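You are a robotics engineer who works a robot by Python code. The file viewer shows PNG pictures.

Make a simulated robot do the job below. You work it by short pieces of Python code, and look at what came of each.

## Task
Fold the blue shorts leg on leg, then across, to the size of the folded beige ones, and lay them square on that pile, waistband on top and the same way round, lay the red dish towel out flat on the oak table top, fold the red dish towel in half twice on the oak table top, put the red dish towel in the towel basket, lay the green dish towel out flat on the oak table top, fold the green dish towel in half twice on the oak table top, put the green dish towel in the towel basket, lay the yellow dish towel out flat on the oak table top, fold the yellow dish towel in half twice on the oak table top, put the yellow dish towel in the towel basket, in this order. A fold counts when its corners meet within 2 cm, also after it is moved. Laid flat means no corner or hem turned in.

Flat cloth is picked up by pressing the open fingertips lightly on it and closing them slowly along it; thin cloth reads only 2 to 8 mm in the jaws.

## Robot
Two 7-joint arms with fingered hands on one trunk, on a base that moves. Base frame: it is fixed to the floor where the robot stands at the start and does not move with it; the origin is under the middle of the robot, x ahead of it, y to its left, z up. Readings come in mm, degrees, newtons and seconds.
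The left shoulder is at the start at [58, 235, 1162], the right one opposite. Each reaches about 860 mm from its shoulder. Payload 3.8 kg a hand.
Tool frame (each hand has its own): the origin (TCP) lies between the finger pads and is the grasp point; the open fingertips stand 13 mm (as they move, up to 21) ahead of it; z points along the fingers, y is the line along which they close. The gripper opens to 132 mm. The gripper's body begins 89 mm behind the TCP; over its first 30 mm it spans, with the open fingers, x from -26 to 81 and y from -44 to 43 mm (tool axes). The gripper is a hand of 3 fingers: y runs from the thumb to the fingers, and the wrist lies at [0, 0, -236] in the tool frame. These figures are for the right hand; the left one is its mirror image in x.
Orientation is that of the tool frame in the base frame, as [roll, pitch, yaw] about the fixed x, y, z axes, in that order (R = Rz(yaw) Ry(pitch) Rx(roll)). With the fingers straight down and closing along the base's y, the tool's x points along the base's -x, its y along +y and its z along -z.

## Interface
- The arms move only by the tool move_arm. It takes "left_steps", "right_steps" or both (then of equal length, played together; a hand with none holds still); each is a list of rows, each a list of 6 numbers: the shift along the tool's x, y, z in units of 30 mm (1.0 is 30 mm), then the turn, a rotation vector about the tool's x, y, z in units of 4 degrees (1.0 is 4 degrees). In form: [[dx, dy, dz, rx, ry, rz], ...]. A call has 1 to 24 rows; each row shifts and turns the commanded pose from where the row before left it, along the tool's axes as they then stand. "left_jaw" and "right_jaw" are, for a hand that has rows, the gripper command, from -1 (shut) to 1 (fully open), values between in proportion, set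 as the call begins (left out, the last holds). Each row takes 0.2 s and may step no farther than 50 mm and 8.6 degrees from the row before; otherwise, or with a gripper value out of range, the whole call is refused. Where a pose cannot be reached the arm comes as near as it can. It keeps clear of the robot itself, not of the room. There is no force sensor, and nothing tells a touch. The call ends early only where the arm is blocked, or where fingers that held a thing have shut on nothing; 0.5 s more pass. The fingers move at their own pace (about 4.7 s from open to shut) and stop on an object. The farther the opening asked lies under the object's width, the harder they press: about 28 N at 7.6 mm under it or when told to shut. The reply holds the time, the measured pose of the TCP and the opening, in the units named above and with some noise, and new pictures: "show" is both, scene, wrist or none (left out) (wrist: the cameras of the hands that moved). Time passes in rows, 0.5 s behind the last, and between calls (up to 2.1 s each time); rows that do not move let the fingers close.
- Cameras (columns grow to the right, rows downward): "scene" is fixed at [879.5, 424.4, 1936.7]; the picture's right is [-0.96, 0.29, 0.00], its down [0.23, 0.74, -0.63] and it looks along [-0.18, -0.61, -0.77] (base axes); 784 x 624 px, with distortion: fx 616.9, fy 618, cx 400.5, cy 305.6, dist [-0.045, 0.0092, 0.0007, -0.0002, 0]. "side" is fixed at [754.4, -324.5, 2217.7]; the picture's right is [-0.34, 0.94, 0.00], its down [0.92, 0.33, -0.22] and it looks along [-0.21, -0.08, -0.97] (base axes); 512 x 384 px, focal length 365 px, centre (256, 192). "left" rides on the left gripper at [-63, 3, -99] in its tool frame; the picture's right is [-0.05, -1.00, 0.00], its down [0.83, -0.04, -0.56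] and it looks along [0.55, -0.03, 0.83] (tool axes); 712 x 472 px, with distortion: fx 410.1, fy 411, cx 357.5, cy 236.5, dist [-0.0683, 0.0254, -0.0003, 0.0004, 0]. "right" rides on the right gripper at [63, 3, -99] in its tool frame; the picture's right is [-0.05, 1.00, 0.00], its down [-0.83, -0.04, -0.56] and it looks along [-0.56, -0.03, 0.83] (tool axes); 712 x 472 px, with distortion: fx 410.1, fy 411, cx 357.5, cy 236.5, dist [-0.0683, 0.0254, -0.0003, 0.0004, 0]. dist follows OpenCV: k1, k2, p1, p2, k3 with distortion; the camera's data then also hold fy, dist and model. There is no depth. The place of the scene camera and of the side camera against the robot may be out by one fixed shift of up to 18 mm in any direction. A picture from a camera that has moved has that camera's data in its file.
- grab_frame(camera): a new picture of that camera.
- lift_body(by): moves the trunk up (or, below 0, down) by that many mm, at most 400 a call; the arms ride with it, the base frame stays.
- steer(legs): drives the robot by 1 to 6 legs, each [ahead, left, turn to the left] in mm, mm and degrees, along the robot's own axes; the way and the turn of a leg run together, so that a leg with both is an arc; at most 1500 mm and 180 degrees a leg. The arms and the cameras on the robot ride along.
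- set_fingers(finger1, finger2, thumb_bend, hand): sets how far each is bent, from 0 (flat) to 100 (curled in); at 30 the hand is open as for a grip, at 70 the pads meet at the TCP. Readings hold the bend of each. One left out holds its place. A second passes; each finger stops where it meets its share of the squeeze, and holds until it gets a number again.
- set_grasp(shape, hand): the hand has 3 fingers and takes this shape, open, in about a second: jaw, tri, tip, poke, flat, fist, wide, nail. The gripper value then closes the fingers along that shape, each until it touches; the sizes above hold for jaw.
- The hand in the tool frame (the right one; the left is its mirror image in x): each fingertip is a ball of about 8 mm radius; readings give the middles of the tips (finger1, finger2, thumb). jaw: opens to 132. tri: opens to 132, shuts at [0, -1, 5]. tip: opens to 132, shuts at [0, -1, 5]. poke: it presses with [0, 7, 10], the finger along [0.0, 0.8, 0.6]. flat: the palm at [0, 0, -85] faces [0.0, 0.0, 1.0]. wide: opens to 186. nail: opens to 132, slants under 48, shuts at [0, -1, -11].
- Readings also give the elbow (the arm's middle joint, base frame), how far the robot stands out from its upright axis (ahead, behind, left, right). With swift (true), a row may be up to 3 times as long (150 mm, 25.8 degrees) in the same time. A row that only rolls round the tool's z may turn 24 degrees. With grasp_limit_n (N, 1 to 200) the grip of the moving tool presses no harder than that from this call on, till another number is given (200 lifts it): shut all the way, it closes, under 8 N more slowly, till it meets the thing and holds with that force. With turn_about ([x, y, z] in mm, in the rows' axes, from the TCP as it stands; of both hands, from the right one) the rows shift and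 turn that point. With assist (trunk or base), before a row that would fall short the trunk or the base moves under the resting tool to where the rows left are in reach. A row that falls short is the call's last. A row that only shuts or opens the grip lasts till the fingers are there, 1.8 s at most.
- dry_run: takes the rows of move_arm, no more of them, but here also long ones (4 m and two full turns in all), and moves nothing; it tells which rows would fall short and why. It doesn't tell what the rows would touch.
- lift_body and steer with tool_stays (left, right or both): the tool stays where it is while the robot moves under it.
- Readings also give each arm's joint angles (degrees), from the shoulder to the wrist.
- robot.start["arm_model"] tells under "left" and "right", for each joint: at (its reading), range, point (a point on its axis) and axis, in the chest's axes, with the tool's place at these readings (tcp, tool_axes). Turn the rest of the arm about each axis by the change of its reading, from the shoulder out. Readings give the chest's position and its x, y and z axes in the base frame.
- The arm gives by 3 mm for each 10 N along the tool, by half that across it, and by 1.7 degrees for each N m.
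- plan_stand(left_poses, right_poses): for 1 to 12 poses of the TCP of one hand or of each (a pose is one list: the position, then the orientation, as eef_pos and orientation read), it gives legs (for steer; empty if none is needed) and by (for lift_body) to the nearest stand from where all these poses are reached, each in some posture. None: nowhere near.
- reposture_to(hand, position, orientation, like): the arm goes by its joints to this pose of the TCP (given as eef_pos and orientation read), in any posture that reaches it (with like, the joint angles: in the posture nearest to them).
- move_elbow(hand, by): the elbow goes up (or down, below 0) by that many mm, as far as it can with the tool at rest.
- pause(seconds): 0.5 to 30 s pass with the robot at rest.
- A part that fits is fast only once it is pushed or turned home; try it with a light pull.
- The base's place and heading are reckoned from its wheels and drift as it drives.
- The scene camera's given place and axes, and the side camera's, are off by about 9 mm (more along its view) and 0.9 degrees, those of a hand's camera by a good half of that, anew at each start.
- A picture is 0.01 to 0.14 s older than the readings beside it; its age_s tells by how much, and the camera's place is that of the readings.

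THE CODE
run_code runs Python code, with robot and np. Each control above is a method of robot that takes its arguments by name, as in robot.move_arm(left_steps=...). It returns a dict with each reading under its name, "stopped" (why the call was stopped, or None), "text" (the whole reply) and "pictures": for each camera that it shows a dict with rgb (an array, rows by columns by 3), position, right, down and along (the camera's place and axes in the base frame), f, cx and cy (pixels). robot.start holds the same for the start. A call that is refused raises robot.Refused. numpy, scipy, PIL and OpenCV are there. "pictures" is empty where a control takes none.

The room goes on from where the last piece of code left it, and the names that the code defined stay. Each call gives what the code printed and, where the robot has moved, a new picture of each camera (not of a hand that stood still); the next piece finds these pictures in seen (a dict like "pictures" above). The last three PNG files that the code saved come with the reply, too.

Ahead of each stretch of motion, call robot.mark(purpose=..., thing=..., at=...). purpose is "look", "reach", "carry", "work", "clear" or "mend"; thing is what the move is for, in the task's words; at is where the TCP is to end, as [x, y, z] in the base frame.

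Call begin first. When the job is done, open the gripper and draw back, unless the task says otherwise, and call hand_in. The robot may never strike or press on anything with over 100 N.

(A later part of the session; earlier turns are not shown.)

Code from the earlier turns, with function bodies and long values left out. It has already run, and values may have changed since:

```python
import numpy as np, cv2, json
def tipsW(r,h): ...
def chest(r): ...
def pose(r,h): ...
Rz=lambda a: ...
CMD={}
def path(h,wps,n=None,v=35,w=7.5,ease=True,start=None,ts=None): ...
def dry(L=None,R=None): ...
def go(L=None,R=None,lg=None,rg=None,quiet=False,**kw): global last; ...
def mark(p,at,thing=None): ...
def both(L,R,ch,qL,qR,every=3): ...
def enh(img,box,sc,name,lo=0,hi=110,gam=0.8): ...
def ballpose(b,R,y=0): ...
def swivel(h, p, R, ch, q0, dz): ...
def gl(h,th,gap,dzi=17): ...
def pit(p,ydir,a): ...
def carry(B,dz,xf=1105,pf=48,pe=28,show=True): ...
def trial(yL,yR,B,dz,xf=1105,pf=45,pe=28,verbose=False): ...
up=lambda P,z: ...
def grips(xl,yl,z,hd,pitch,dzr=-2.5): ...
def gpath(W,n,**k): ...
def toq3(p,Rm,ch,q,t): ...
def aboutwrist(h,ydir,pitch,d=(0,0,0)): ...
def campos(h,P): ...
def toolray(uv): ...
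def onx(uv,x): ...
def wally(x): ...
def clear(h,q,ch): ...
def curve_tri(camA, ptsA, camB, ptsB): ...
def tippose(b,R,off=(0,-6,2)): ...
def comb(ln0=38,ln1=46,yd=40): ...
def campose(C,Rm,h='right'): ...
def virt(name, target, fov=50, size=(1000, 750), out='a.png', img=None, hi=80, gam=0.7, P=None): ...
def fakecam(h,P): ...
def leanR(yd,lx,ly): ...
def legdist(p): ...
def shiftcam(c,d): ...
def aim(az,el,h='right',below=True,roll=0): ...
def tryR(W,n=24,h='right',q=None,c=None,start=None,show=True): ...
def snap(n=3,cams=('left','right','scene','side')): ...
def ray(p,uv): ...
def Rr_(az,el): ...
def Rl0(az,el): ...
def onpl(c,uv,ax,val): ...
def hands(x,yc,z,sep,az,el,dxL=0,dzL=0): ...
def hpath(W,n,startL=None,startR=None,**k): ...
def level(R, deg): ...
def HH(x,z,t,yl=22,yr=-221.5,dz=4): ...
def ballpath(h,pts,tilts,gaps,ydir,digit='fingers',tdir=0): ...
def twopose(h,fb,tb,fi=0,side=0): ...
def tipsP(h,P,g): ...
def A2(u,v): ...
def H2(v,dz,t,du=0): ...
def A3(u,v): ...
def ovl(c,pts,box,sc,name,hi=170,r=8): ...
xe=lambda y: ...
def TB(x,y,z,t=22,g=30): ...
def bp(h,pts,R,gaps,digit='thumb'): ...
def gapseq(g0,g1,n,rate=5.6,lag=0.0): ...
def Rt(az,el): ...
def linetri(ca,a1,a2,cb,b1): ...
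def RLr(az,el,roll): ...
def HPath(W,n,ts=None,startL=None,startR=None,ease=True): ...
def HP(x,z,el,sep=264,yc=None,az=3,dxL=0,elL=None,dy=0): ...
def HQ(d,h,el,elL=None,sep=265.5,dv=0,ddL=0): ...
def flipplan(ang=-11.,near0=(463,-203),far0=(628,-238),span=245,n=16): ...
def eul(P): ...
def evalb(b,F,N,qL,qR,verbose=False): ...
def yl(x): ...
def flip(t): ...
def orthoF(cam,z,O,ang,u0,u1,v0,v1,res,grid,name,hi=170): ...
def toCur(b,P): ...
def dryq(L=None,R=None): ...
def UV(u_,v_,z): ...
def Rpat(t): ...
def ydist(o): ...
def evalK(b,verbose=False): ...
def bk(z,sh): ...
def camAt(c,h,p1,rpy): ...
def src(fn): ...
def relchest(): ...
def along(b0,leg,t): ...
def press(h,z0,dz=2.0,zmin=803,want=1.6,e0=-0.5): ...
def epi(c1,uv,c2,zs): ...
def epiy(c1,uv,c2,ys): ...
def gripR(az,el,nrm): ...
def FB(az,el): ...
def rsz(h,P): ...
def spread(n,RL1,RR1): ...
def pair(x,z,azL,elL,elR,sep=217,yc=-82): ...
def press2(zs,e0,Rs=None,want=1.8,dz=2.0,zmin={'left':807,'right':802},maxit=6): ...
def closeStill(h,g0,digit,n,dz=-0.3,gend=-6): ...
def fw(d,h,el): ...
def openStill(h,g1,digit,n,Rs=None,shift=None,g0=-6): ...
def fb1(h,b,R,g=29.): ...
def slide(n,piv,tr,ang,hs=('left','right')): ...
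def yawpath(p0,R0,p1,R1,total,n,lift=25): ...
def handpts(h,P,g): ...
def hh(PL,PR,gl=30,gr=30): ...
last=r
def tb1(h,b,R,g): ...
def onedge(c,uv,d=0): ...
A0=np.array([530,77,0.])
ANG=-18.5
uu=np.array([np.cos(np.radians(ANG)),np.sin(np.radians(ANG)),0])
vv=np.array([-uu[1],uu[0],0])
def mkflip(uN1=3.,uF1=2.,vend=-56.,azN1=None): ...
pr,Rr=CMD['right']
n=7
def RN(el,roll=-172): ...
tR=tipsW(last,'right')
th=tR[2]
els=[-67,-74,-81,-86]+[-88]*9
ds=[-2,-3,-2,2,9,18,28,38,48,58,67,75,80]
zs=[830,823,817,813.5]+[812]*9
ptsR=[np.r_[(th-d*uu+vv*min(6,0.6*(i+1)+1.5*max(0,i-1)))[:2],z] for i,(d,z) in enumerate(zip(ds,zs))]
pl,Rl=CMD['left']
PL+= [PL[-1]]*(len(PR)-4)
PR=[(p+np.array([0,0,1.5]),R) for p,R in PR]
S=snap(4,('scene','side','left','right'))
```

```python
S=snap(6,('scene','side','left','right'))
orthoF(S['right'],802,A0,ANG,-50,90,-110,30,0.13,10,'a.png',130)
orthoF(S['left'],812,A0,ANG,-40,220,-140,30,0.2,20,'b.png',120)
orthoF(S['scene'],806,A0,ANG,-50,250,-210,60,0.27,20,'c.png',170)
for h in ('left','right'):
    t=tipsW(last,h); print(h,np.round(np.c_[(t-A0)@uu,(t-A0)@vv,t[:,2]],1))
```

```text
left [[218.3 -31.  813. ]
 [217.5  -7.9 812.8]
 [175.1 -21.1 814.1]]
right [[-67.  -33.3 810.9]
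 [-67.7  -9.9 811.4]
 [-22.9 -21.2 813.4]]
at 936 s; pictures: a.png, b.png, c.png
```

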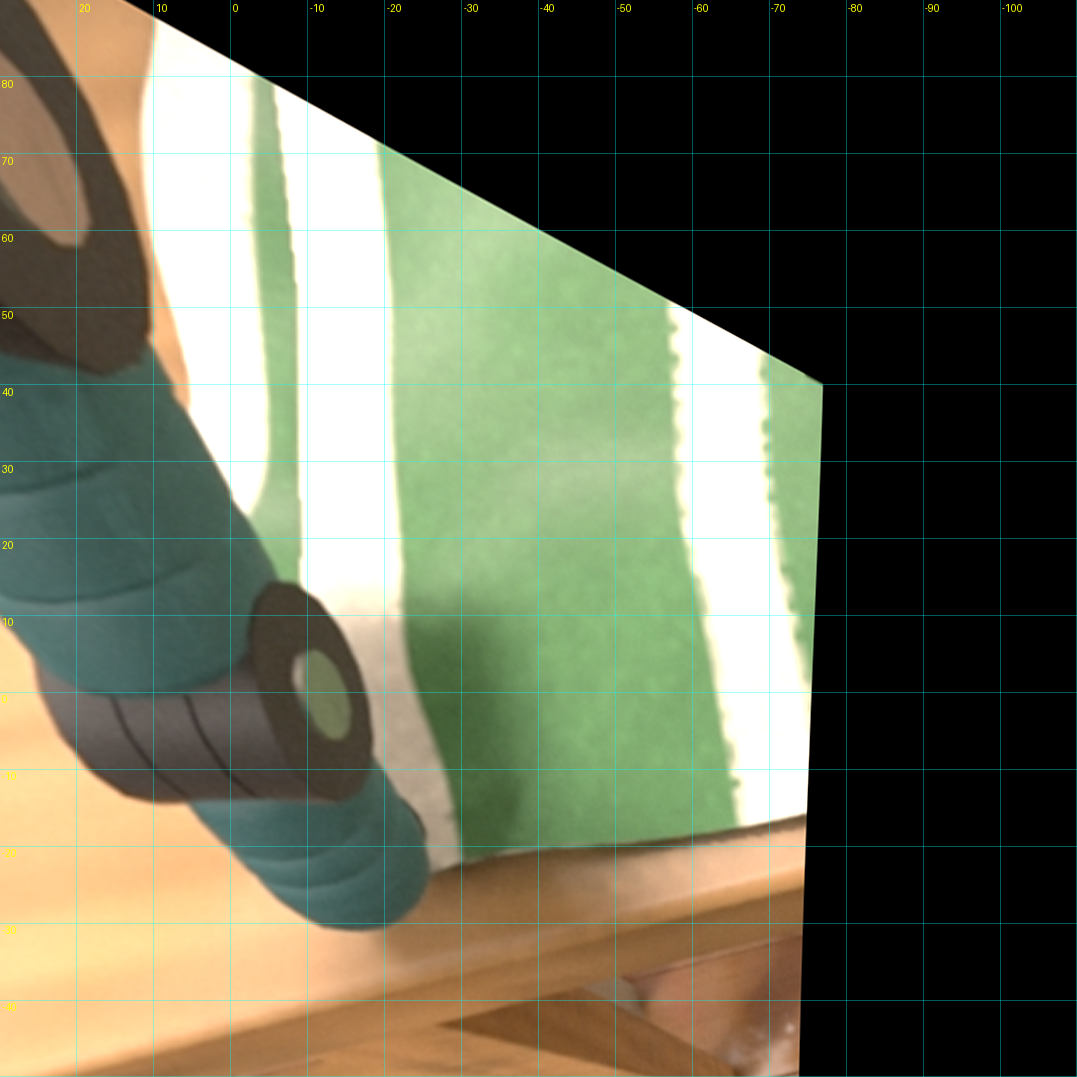

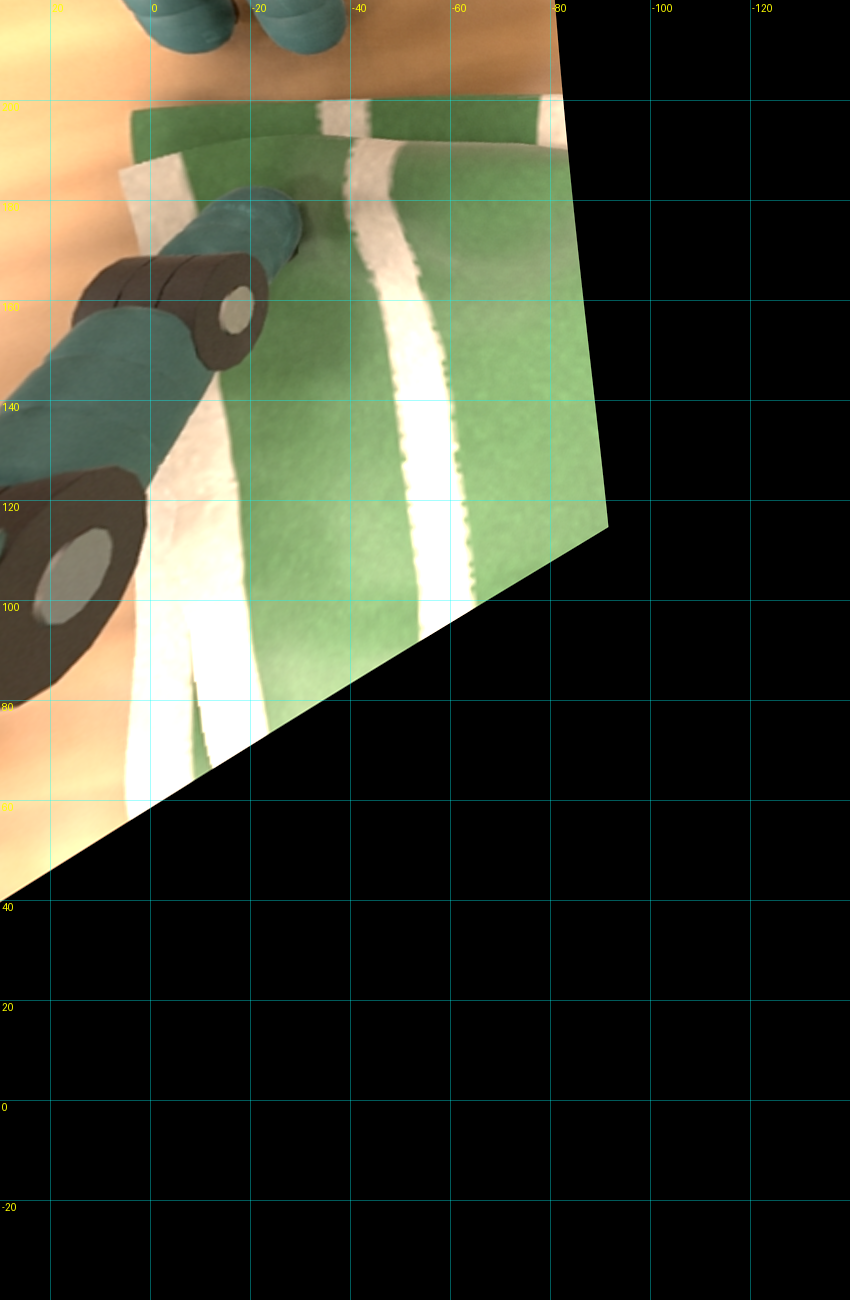

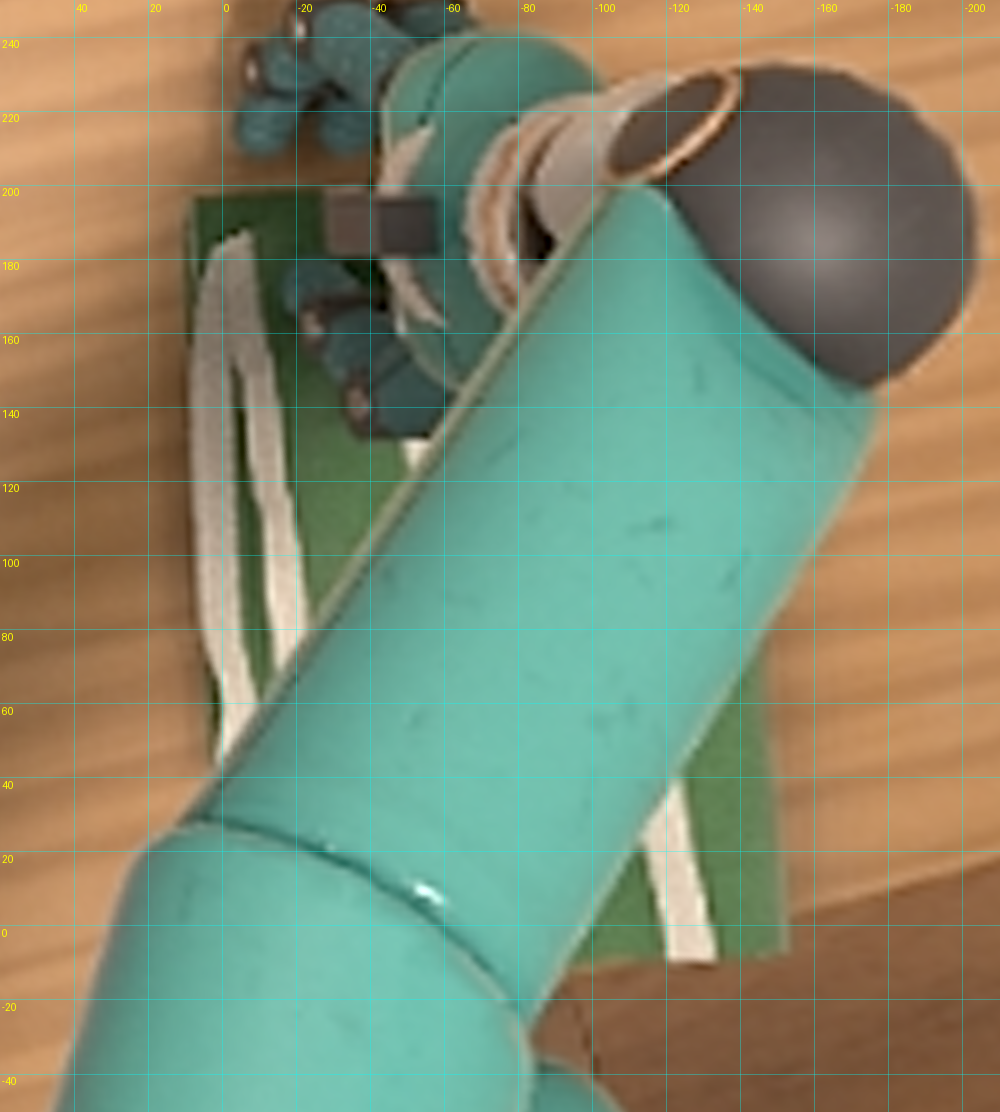

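```python
def PF(u,v,z): 
    p=A0+uu*u+vv*v; p[2]=z; return p
def UV(p): p=np.asarray(p); return np.round(np.array([(p-A0)@uu,(p-A0)@vv,p[2]]),1)
pr,Rr=CMD['right']
err=pose(last,'right')[0]-pr
tbc=pr+Rr@np.array([0,-(27.3/2+8.3),4.6]); off=tipsW(last,'right')[2]-tbc; print(UV(tbc),off)
Rn=RN(-90,-180)
pts=[PF(-22,-23,819)-off*[1,1,0],PF(-16,-29,817)-off*[1,1,0],PF(-15,-30,810)-off*[1,1,0]]
PR=bp('right',pts,Rn,[27.3]*3,digit='thumb')
mark('mend',PR[-1][0])
dry(None,PR)
r=go(None,PR)
press2({'right':CMD['right'][0][2]-4},{'right':-0.5},want=1.6,zmin={'right':803})
print(UV(tipsW(last,'right')[2]))
```

```text
[-23.9 -21.9 813.5] [ 1.2  0.3 -0.1]
every row is in reach
t 936.9 stopped None base [68.7, 24.0, -28.8] chest [78.7, 18.6, 1145.9] trunk [-441.0, 40.0]
  left [710.2, -4.3, 818.1] [179.9, 0.2, 73.7] gap 26.5 q [  96.   59.  -94.   74.  -80.   68. -134.] el [ 555.  229. 1160.]
  right [484.0, 60.4, 814.6] [-179.9, 0.0, -106.4] gap 27.3 q [ 119.   -7.  -99.   63.  107.  -66. -102.] el [ 326. -168. 1164.]
  err right [-0.   1.2  0. ] [-0.  -0.1  0.1] gap 27.3 tipz [809.4 809.9 810.4]
  err right [0.5 0.7 1.5] [ 0.  -0.3 -0. ] gap 27.7 tipz [806.8 807.3 808.9]
right 810.6 preload 2.0 tipz [806.8 807.3 808.9]
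[-15.5 -29.9 808.9]
at 938 s; pictures: scene, right, side
```

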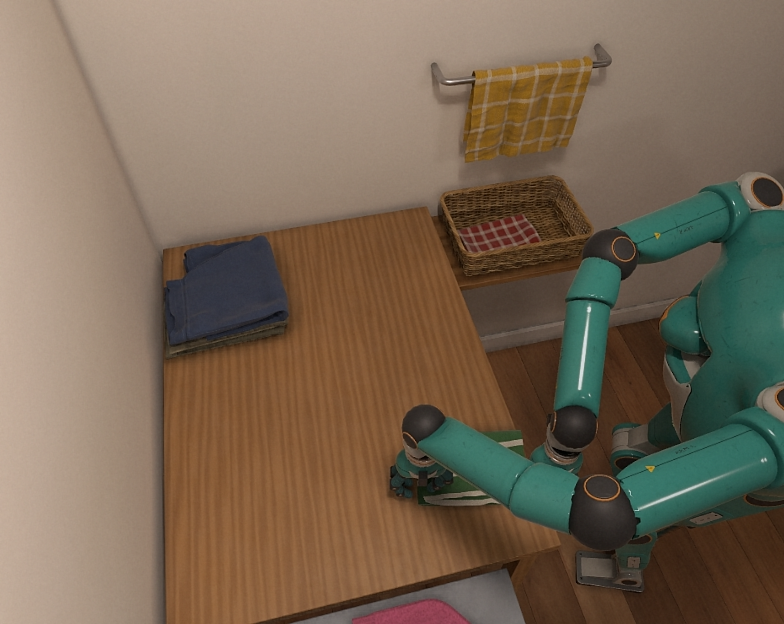

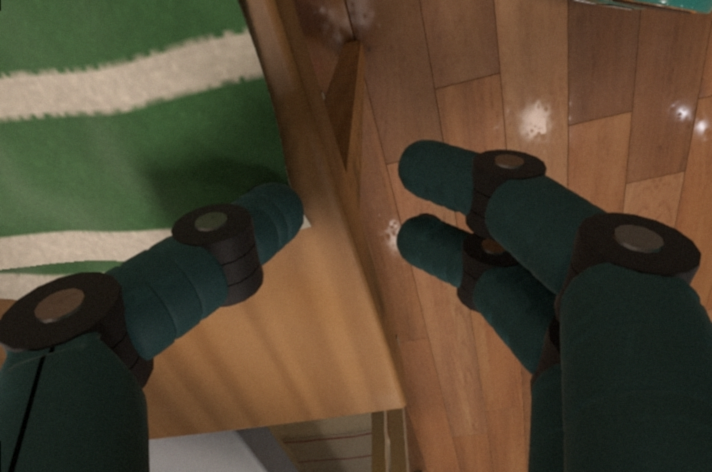

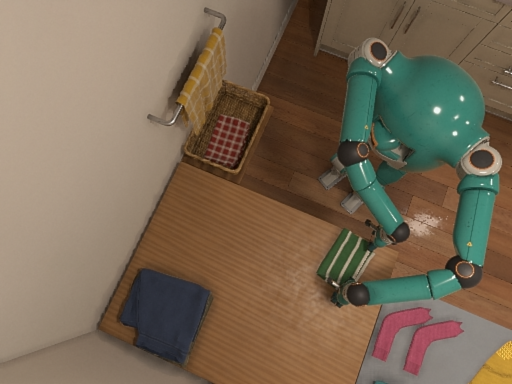

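```python
pr,Rr=CMD['right']
PR=path('right',[(pr+vv*16+uu*3,Rr)],n=5)
r=go(None,PR)
S=snap(4,('scene','side','left','right'))
orthoF(S['side'],808,A0,ANG,-50,250,-210,60,0.27,20,'a.png',190)
orthoF(S['right'],803,A0,ANG,-50,90,-110,30,0.13,10,'b.png',170)
print(UV(tipsW(last,'right')[2]))
```

```text
t 939.1 stopped None base [68.7, 24.0, -28.8] chest [78.0, 18.1, 1146.1] trunk [-441.0, 40.0]
  left [709.8, -4.5, 817.9] [180.0, 0.1, 73.7] gap 26.5 q [  96.   59.  -94.   74.  -80.   68. -134.] el [ 555.  229. 1159.]
  right [491.7, 73.0, 812.8] [-179.6, 0.0, -106.6] gap 25.4 q [ 118.  -10.  -99.   57.  106.  -68. -104.] el [ 323. -150. 1154.]
  err right [-0.3 -0.4  2.2] [-0.1 -0.4 -0.1] gap 25.4 tipz [807.5 808.  808.8]
[-14.8 -15.3 808.8]
at 939 s; pictures: scene, right, side, a.png, b.png
```

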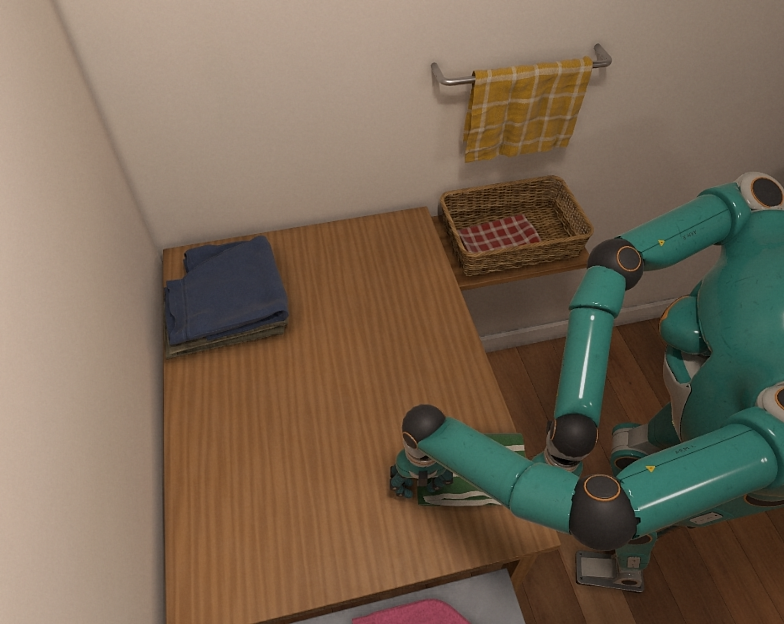

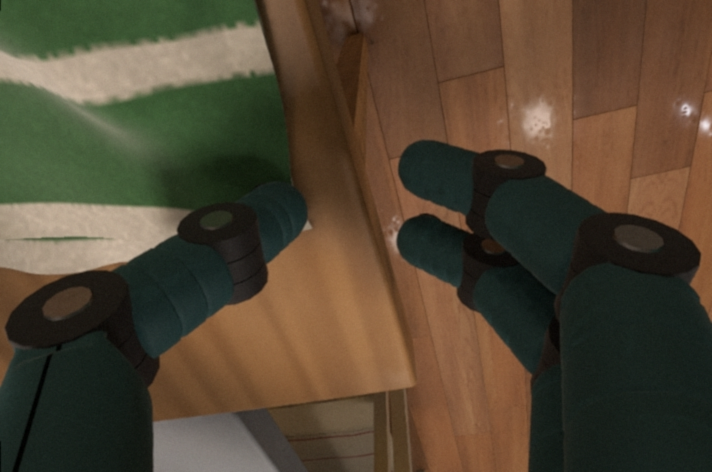

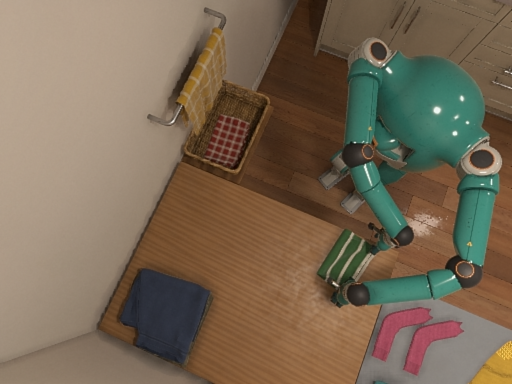

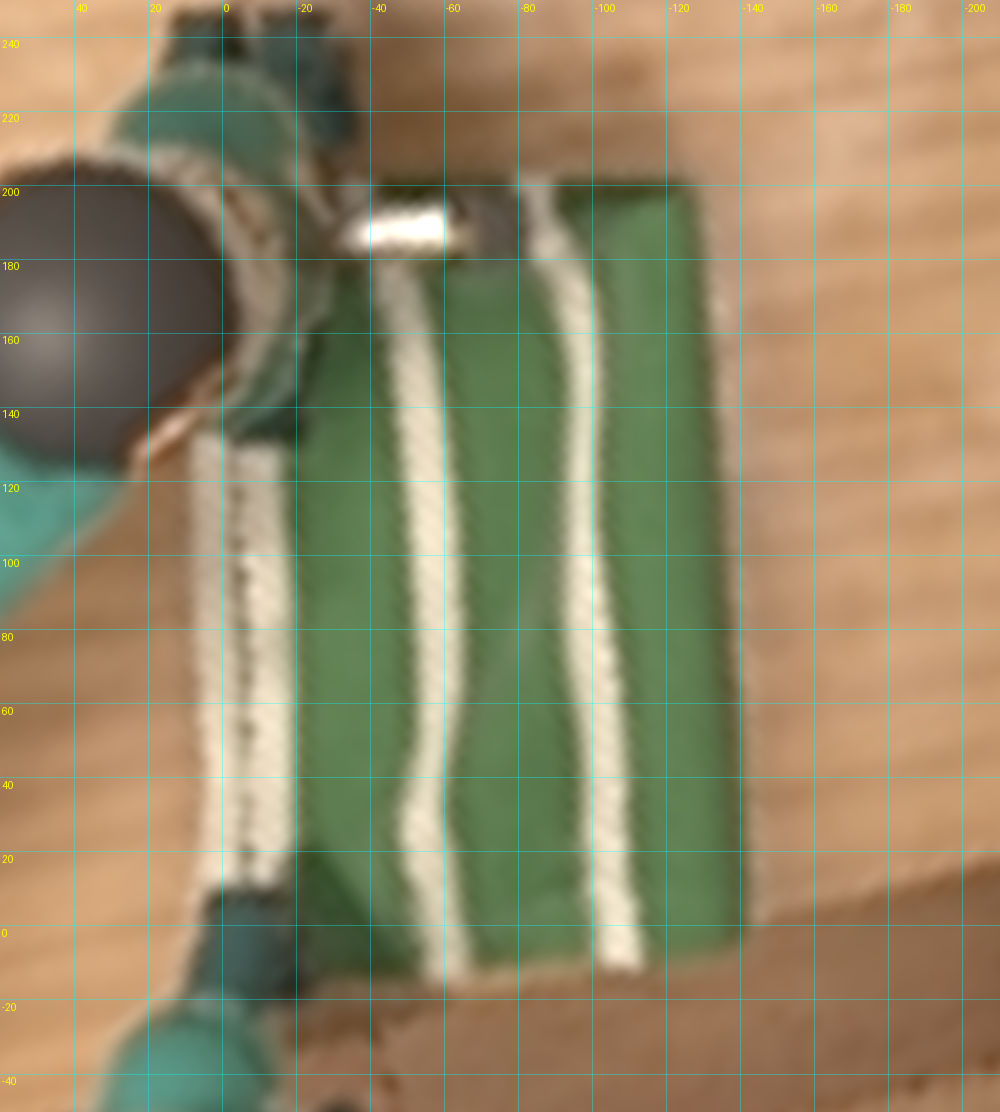

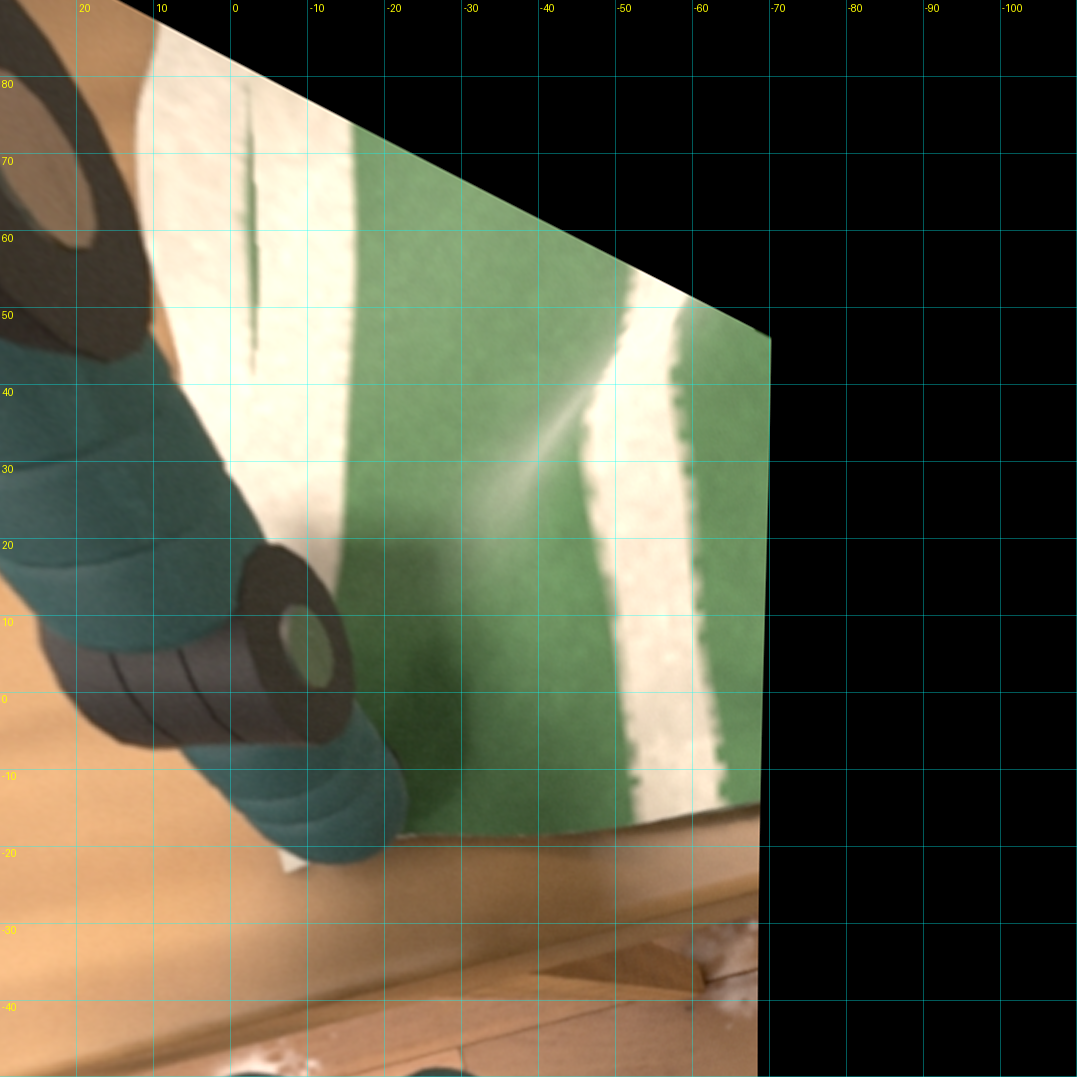

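```python
S=snap(3)
orthoF(S['right'],808,A0,ANG,-70,130,-110,50,0.25,20,'a.png',hi=200)
orthoF(S['left'],808,A0,ANG,40,240,-160,50,0.28,20,'b.png',hi=200)
orthoF(S['scene'],808,A0,ANG,-80,260,-190,70,0.4,20,'c.png',hi=220)
print(UV(tipsW(last,'right')[2]),UV(tipsW(last,'left')[2]))
```

```text
[-14.8 -15.3 808.8] [174.8 -21.3 814.1]
at 939 s; pictures: a.png, b.png, c.png
```

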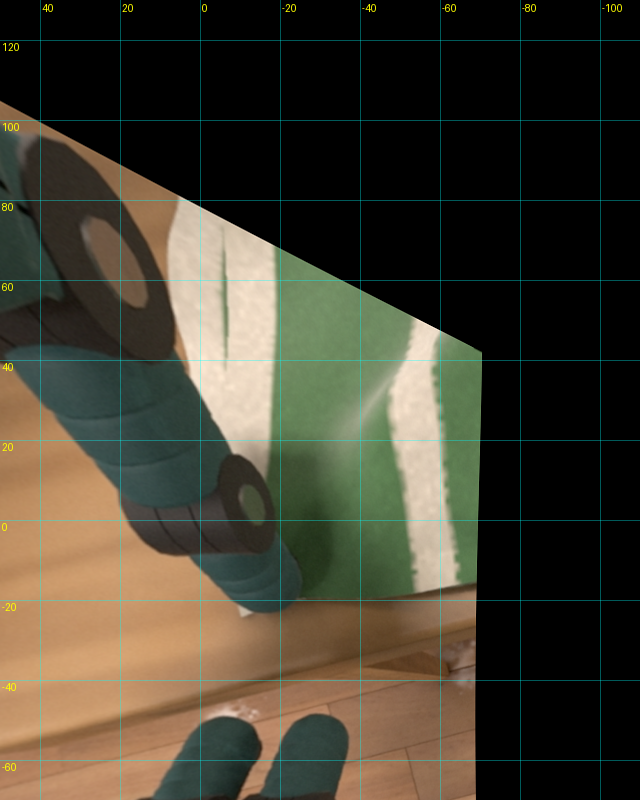

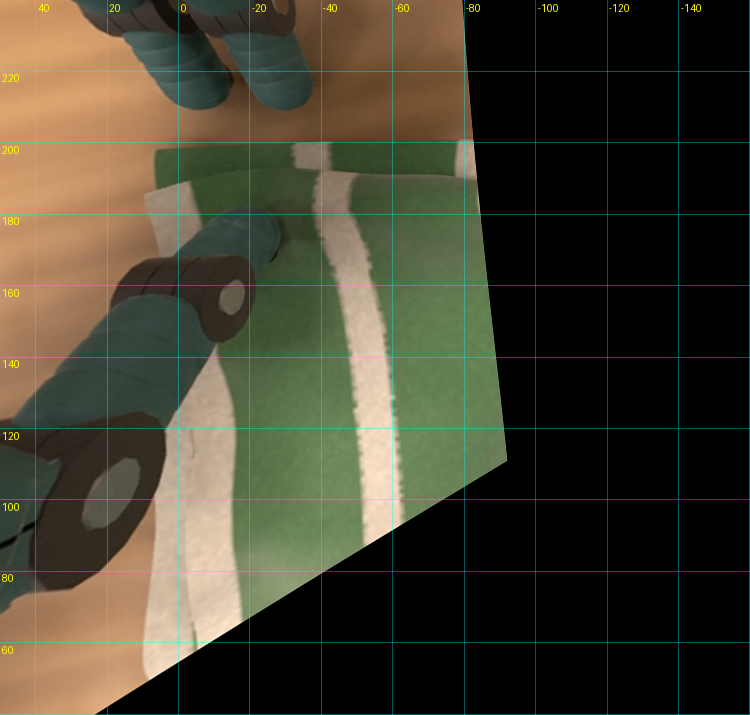

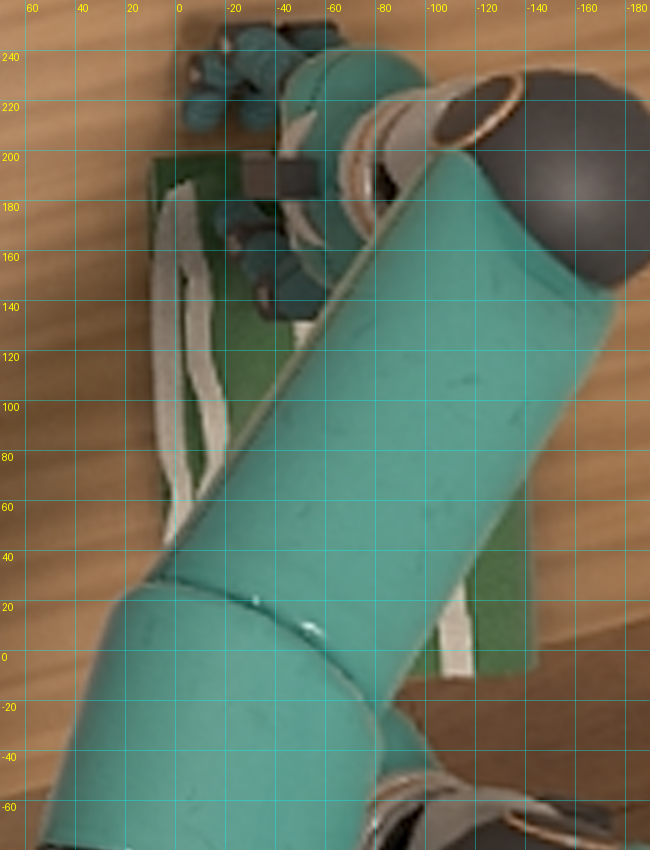

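```python
print(CMD['left'][1].round(2), Rl0(ANG+2,-90).round(2))
```

```text
[[ 0.3  1.   0. ]
 [ 1.  -0.3 -0. ]
 [-0.   0.  -1. ]] [[ 0.3  1.   0. ]
 [ 1.  -0.3 -0. ]
 [-0.   0.  -1. ]]
at 939 s; pictures: none, as the robot has not moved
```

```python
Rp=RN(-62,-180)
p0,R0=CMD['right']
pe=fb1('right',PF(50,15.5,817.5),Rp,26.)
pm=(p0+np.array([6,0,20]),RN(-86,-180))
pm2=(pe[0]+np.array([-8,2,14]),RN(-68,-180))
PR=path('right',[pm,pm2,pe],n=9)
print(rsz('right',PR))
for P in PR: print([UV(t) for t in tipsP('right',P,26)])
PL=[CMD['left']]*len(PR)
print(hh(PL,PR,26,26))
qL=np.array(last['left_joint_angles']) if 'left_joint_angles' in last else None
print([k for k in last.keys()])
dry(None,PR)
```

```text
([11, 13, 16, 21, 23, 19, 12, 10, 6], [1.7, 3.4, 3.4, 3.4, 3.4, 3.4, 3.5, 3.8, 1.9])
[array([-53.3, -27.6, 815.5]), array([-54.1,  -3.6, 815.5]), array([-11.2, -14.1, 817.2])]
[array([-46.3, -25.3, 825.8]), array([-47.1,  -1.3, 825.8]), array([ -4.4, -11.9, 830. ])]
[array([-31.4, -20.5, 829.4]), array([-32.2,   3.5, 829.4]), array([ 10.1,  -7. , 836.1])]
[array([-10.8, -13.8, 832. ]), array([-11.7,  10.2, 832. ]), array([ 30.2,  -0.4, 841.2])]
[array([ 11.1,  -6.7, 833.4]), array([ 10.3,  17.3, 833.4]), array([ 51.5,   6.7, 845.1])]
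[array([ 30.1,  -0.6, 833.9]), array([ 29.3,  23.4, 833.9]), array([ 69.8,  12.8, 848. ])]
[array([ 42. ,   3. , 833.2]), array([ 41.1,  27. , 833.2]), array([ 80.7,  16.3, 849.7])]
[array([ 48.7,   3.8, 824.2]), array([ 47.9,  27.8, 824.2]), array([ 86.3,  17.1, 843.2])]
[array([ 51. ,   3.5, 817.6]), array([ 50.2,  27.5, 817.6]), array([ 87.9,  16.8, 837.9])]
[101, 99, 90, 76, 60, 47, 42, 38, 37]
['stopped', 'text', 't', 'left_eef_pos', 'left_orientation', 'left_finger_gap', 'left_shape', 'left_bend', 'left_fingertips', 'left_joint angles', 'left_elbow', 'right_eef_pos', 'right_orientation', 'right_finger_gap', 'right_shape', 'right_bend', 'right_fingertips', 'right_joint angles', 'right_elbow', "right joints allow a turn about the tool's z of", 'trunk travel left (down, up)', 'robot x, y, heading', 'stands out', 'chest position', 'chest axes', 'pictures']
every row is in reach
at 939 s; pictures: scene, side
```

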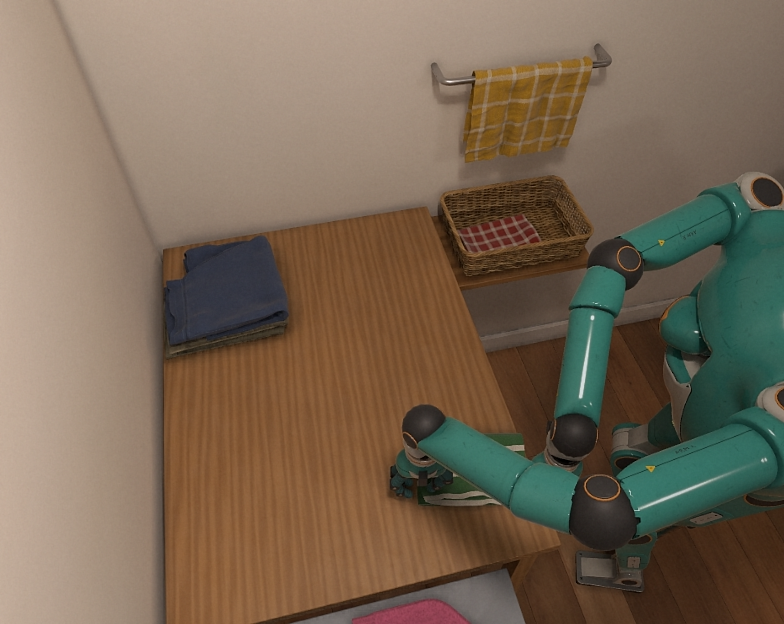

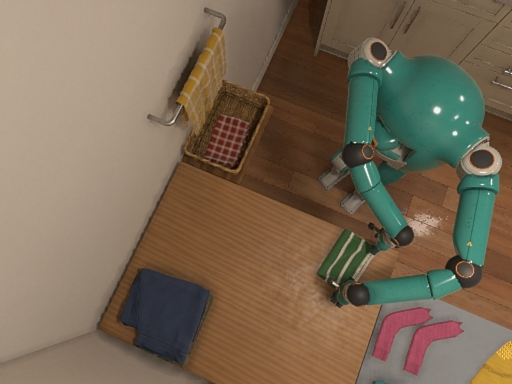

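```python
for u in (35,42,50):
  for elr in (-62,-55,-50):
    pe=fb1('right',PF(u,15.5,811),RN(elr,-180),26.)
    out=[]
    for ell in (-78,-82):
        pl=tb1('left',PF(150,-22,814),Rl0(ANG+2,ell),26.)
        out.append(hh([pl],[pe],26,26)[0])
    print(u,elr,out)
pl=tb1('left',PF(150,-22,814),Rl0(ANG+2,-80),26.)
print([UV(t) for t in tipsP('left',pl,26)])
```

```text
35 -62 [23, 25]
35 -55 [27, 29]
35 -50 [31, 32]
42 -62 [20, 21]
42 -55 [23, 24]
42 -50 [26, 27]
50 -62 [16, 17]
50 -55 [19, 20]
50 -50 [22, 22]
[array([191.8, -32.5, 821.1]), array([191. ,  -8.6, 821.1]), array([149.5, -22. , 814.1])]
at 939 s; pictures: none, as the robot has not moved
```

```python
Rp=RN(-56,-180)
p0,R0=CMD['right']
pe=fb1('right',PF(37,15.5,819),Rp,26.)
pm=(p0+np.array([4,0,20]),RN(-85,-180))
pm2=(pe[0]+np.array([-8,2,13]),RN(-64,-180))
PR=path('right',[pm,pm2,pe],n=9)
print(rsz('right',PR))
if dry(None,PR):
    mark('mend',pe[0])
    go(None,PR,quiet=True)
    S=snap(3)
    orthoF(S['right'],808,A0,ANG,-70,130,-110,50,0.25,20,'a.png',hi=200)
    orthoF(S['left'],808,A0,ANG,40,240,-160,50,0.28,20,'b.png',hi=200)
    orthoF(S['scene'],808,A0,ANG,-80,260,-190,70,0.4,20,'c.png',hi=220)
    print([UV(t) for t in tipsW(last,'right')])
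```

```text
([10, 13, 15, 21, 21, 17, 8, 9, 5], [2.1, 4.2, 4.2, 4.2, 4.3, 4.2, 4.3, 4.2, 2.1])
every row is in reach
  err right [-0.8  1.3 -0.1] [-0.1  0.1  0.2] gap 26.9 tipz [818.8 819.  843.6]
[array([ 37.1,   4.9, 818.8]), array([ 35.7,  28.2, 819. ]), array([ 72. ,  18.4, 843.6])]
at 941 s; pictures: scene, right, side, a.png, b.png, c.png
```

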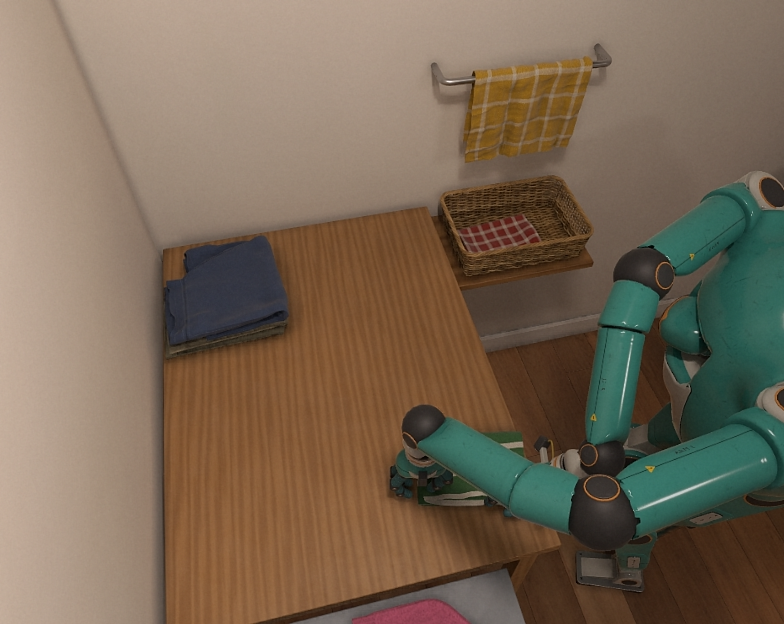

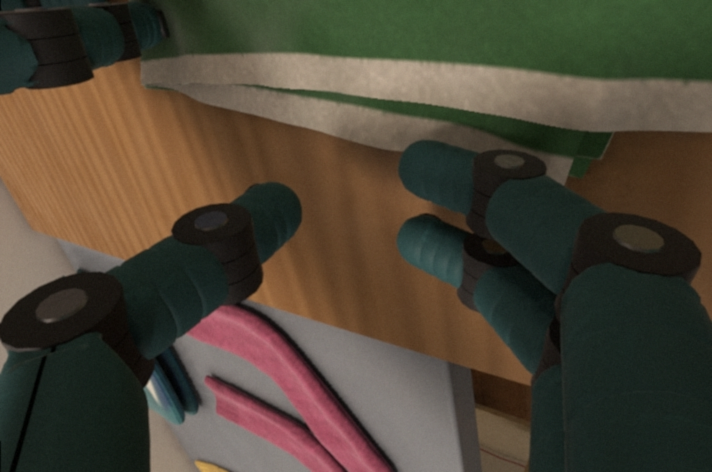

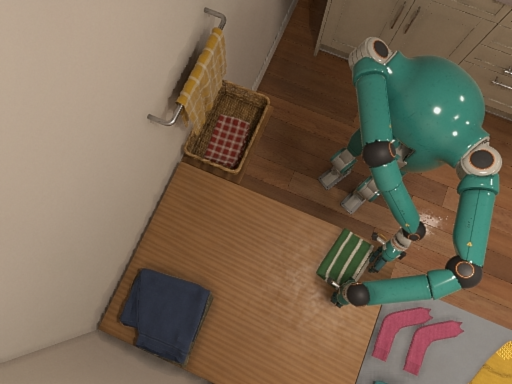

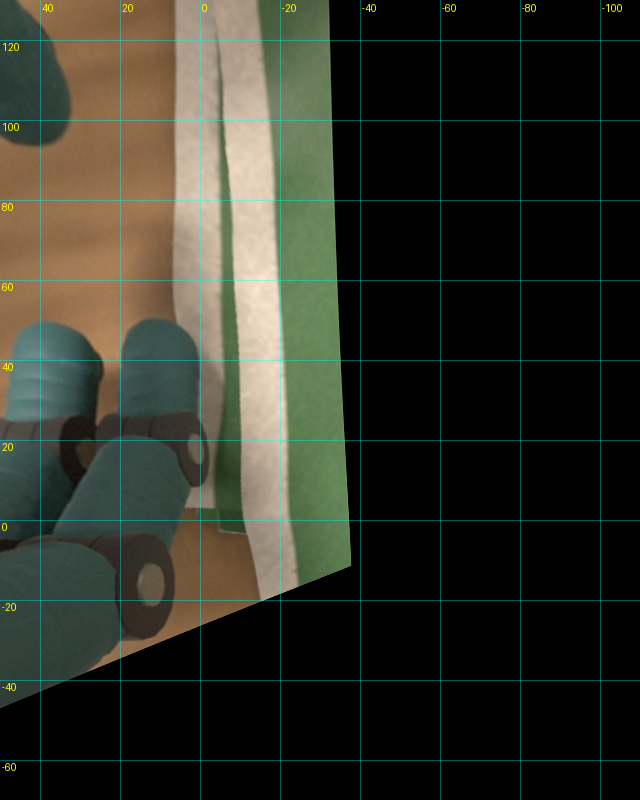

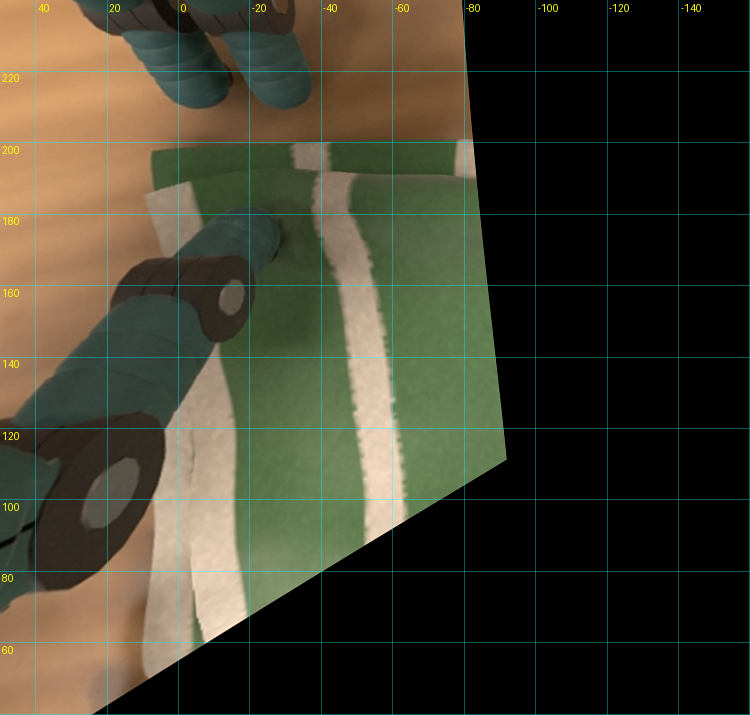

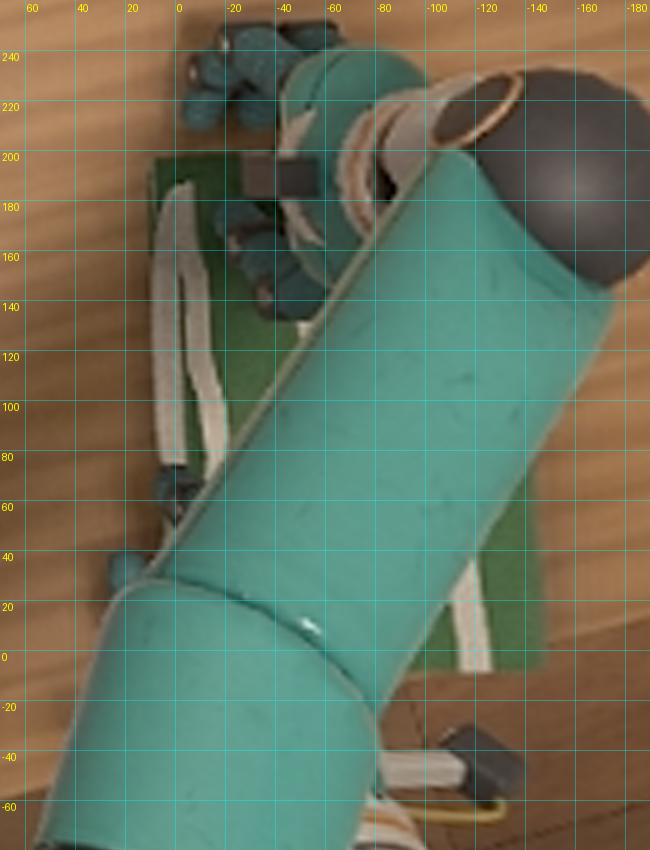

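```python
pr=fb1('right',PF(37,11.8,811.5),Rp,26.)
PR=path('right',[(pr[0]+np.array([0,0,4]),Rp),pr],n=6)
RLt=Rl0(ANG+2,-80)
pl=tb1('left',PF(148,-24,816.5),RLt,26.)
p0,R0=CMD['left']
PL=path('left',[(p0+np.array([0,0,13]),Rl0(ANG+2,-87)),(pl[0]+np.array([0,0,10]),Rl0(ANG+2,-81)),pl],n=6)
print(hh(PL,PR,26,26),rsz('left',PL))
if dry(PL,PR):
    mark('mend',pl[0])
    go(PL,PR,quiet=True)
    print([UV(t) for t in tipsW(last,'right')],[UV(t) for t in tipsW(last,'left')])
```

```text
[50, 48, 37, 26, 24, 23] ([6, 7, 12, 15, 4, 7], [1.2, 2.3, 2.2, 2.2, 1.7, 0.5])
every row is in reach
  err left [-0.9  0.2 -0. ] [-0.1  0.1 -0. ] gap 25.7 tipz [823.5 823.3 817.2]
  err right [-0.2  1.5 -0.3] [-0.1  0.1  0.2] gap 26.9 tipz [811.1 811.3 835.9]
[array([ 37.6,   1.6, 811.1]), array([ 36.2,  24.9, 811.3]), array([ 72.5,  15. , 835.9])] [array([189.3, -34.5, 823.5]), array([188.6, -11.4, 823.3]), array([146.7, -24.4, 817.2])]
at 943 s; pictures: scene, right, left, side
```

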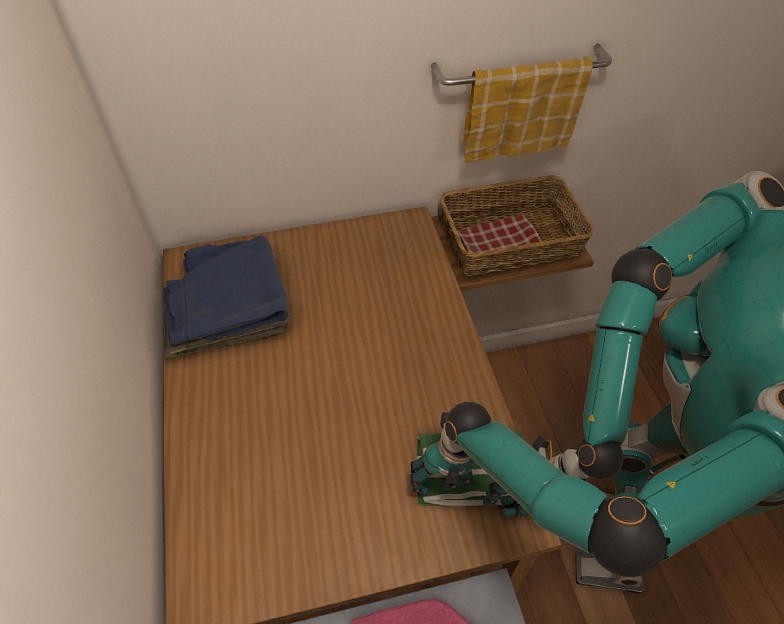

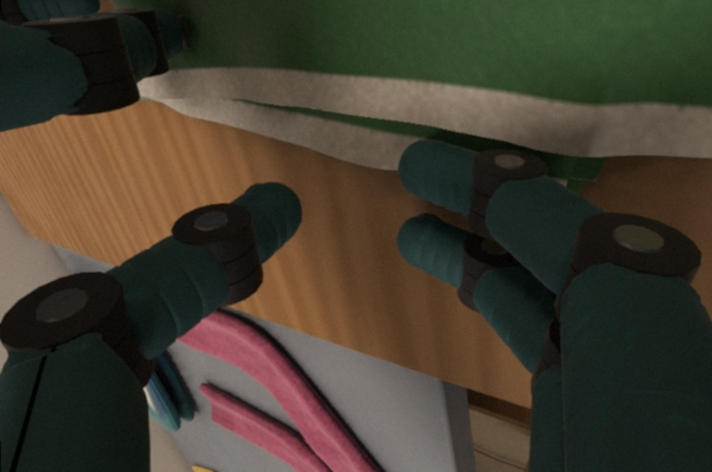

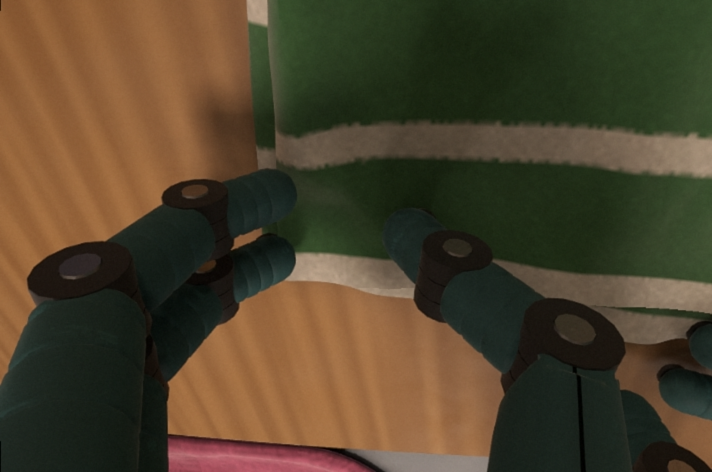

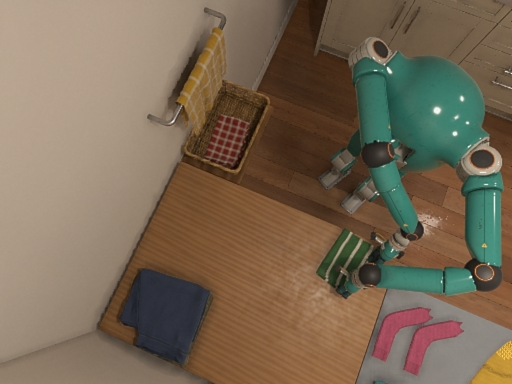

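```python
zr=CMD['right'][0][2]; zl=CMD['left'][0][2]
go([(CMD['left'][0]+np.array([0,0,-3.6]),RLt)],[(CMD['right'][0]+np.array([0,0,-4.0]),Rp)],quiet=True)
print([UV(t) for t in tipsW(last,'right')],[UV(t) for t in tipsW(last,'left')])
```

```text
err left [-0.9  0.2  0.7] [-0.   0.2 -0. ] gap 25.7 tipz [820.6 820.4 814.4]
  err right [-0.6  1.4  0.1] [-0.1  0.1  0.2] gap 26.9 tipz [808.  807.7 832.3]
[array([ 37.9,   0.8, 808. ]), array([ 35.8,  24.7, 807.7]), array([ 72.2,  14.8, 832.3])] [array([189.3, -34.5, 820.6]), array([188.6, -11.4, 820.4]), array([146.7, -24.4, 814.4])]
at 944 s; pictures: scene, right, side
```

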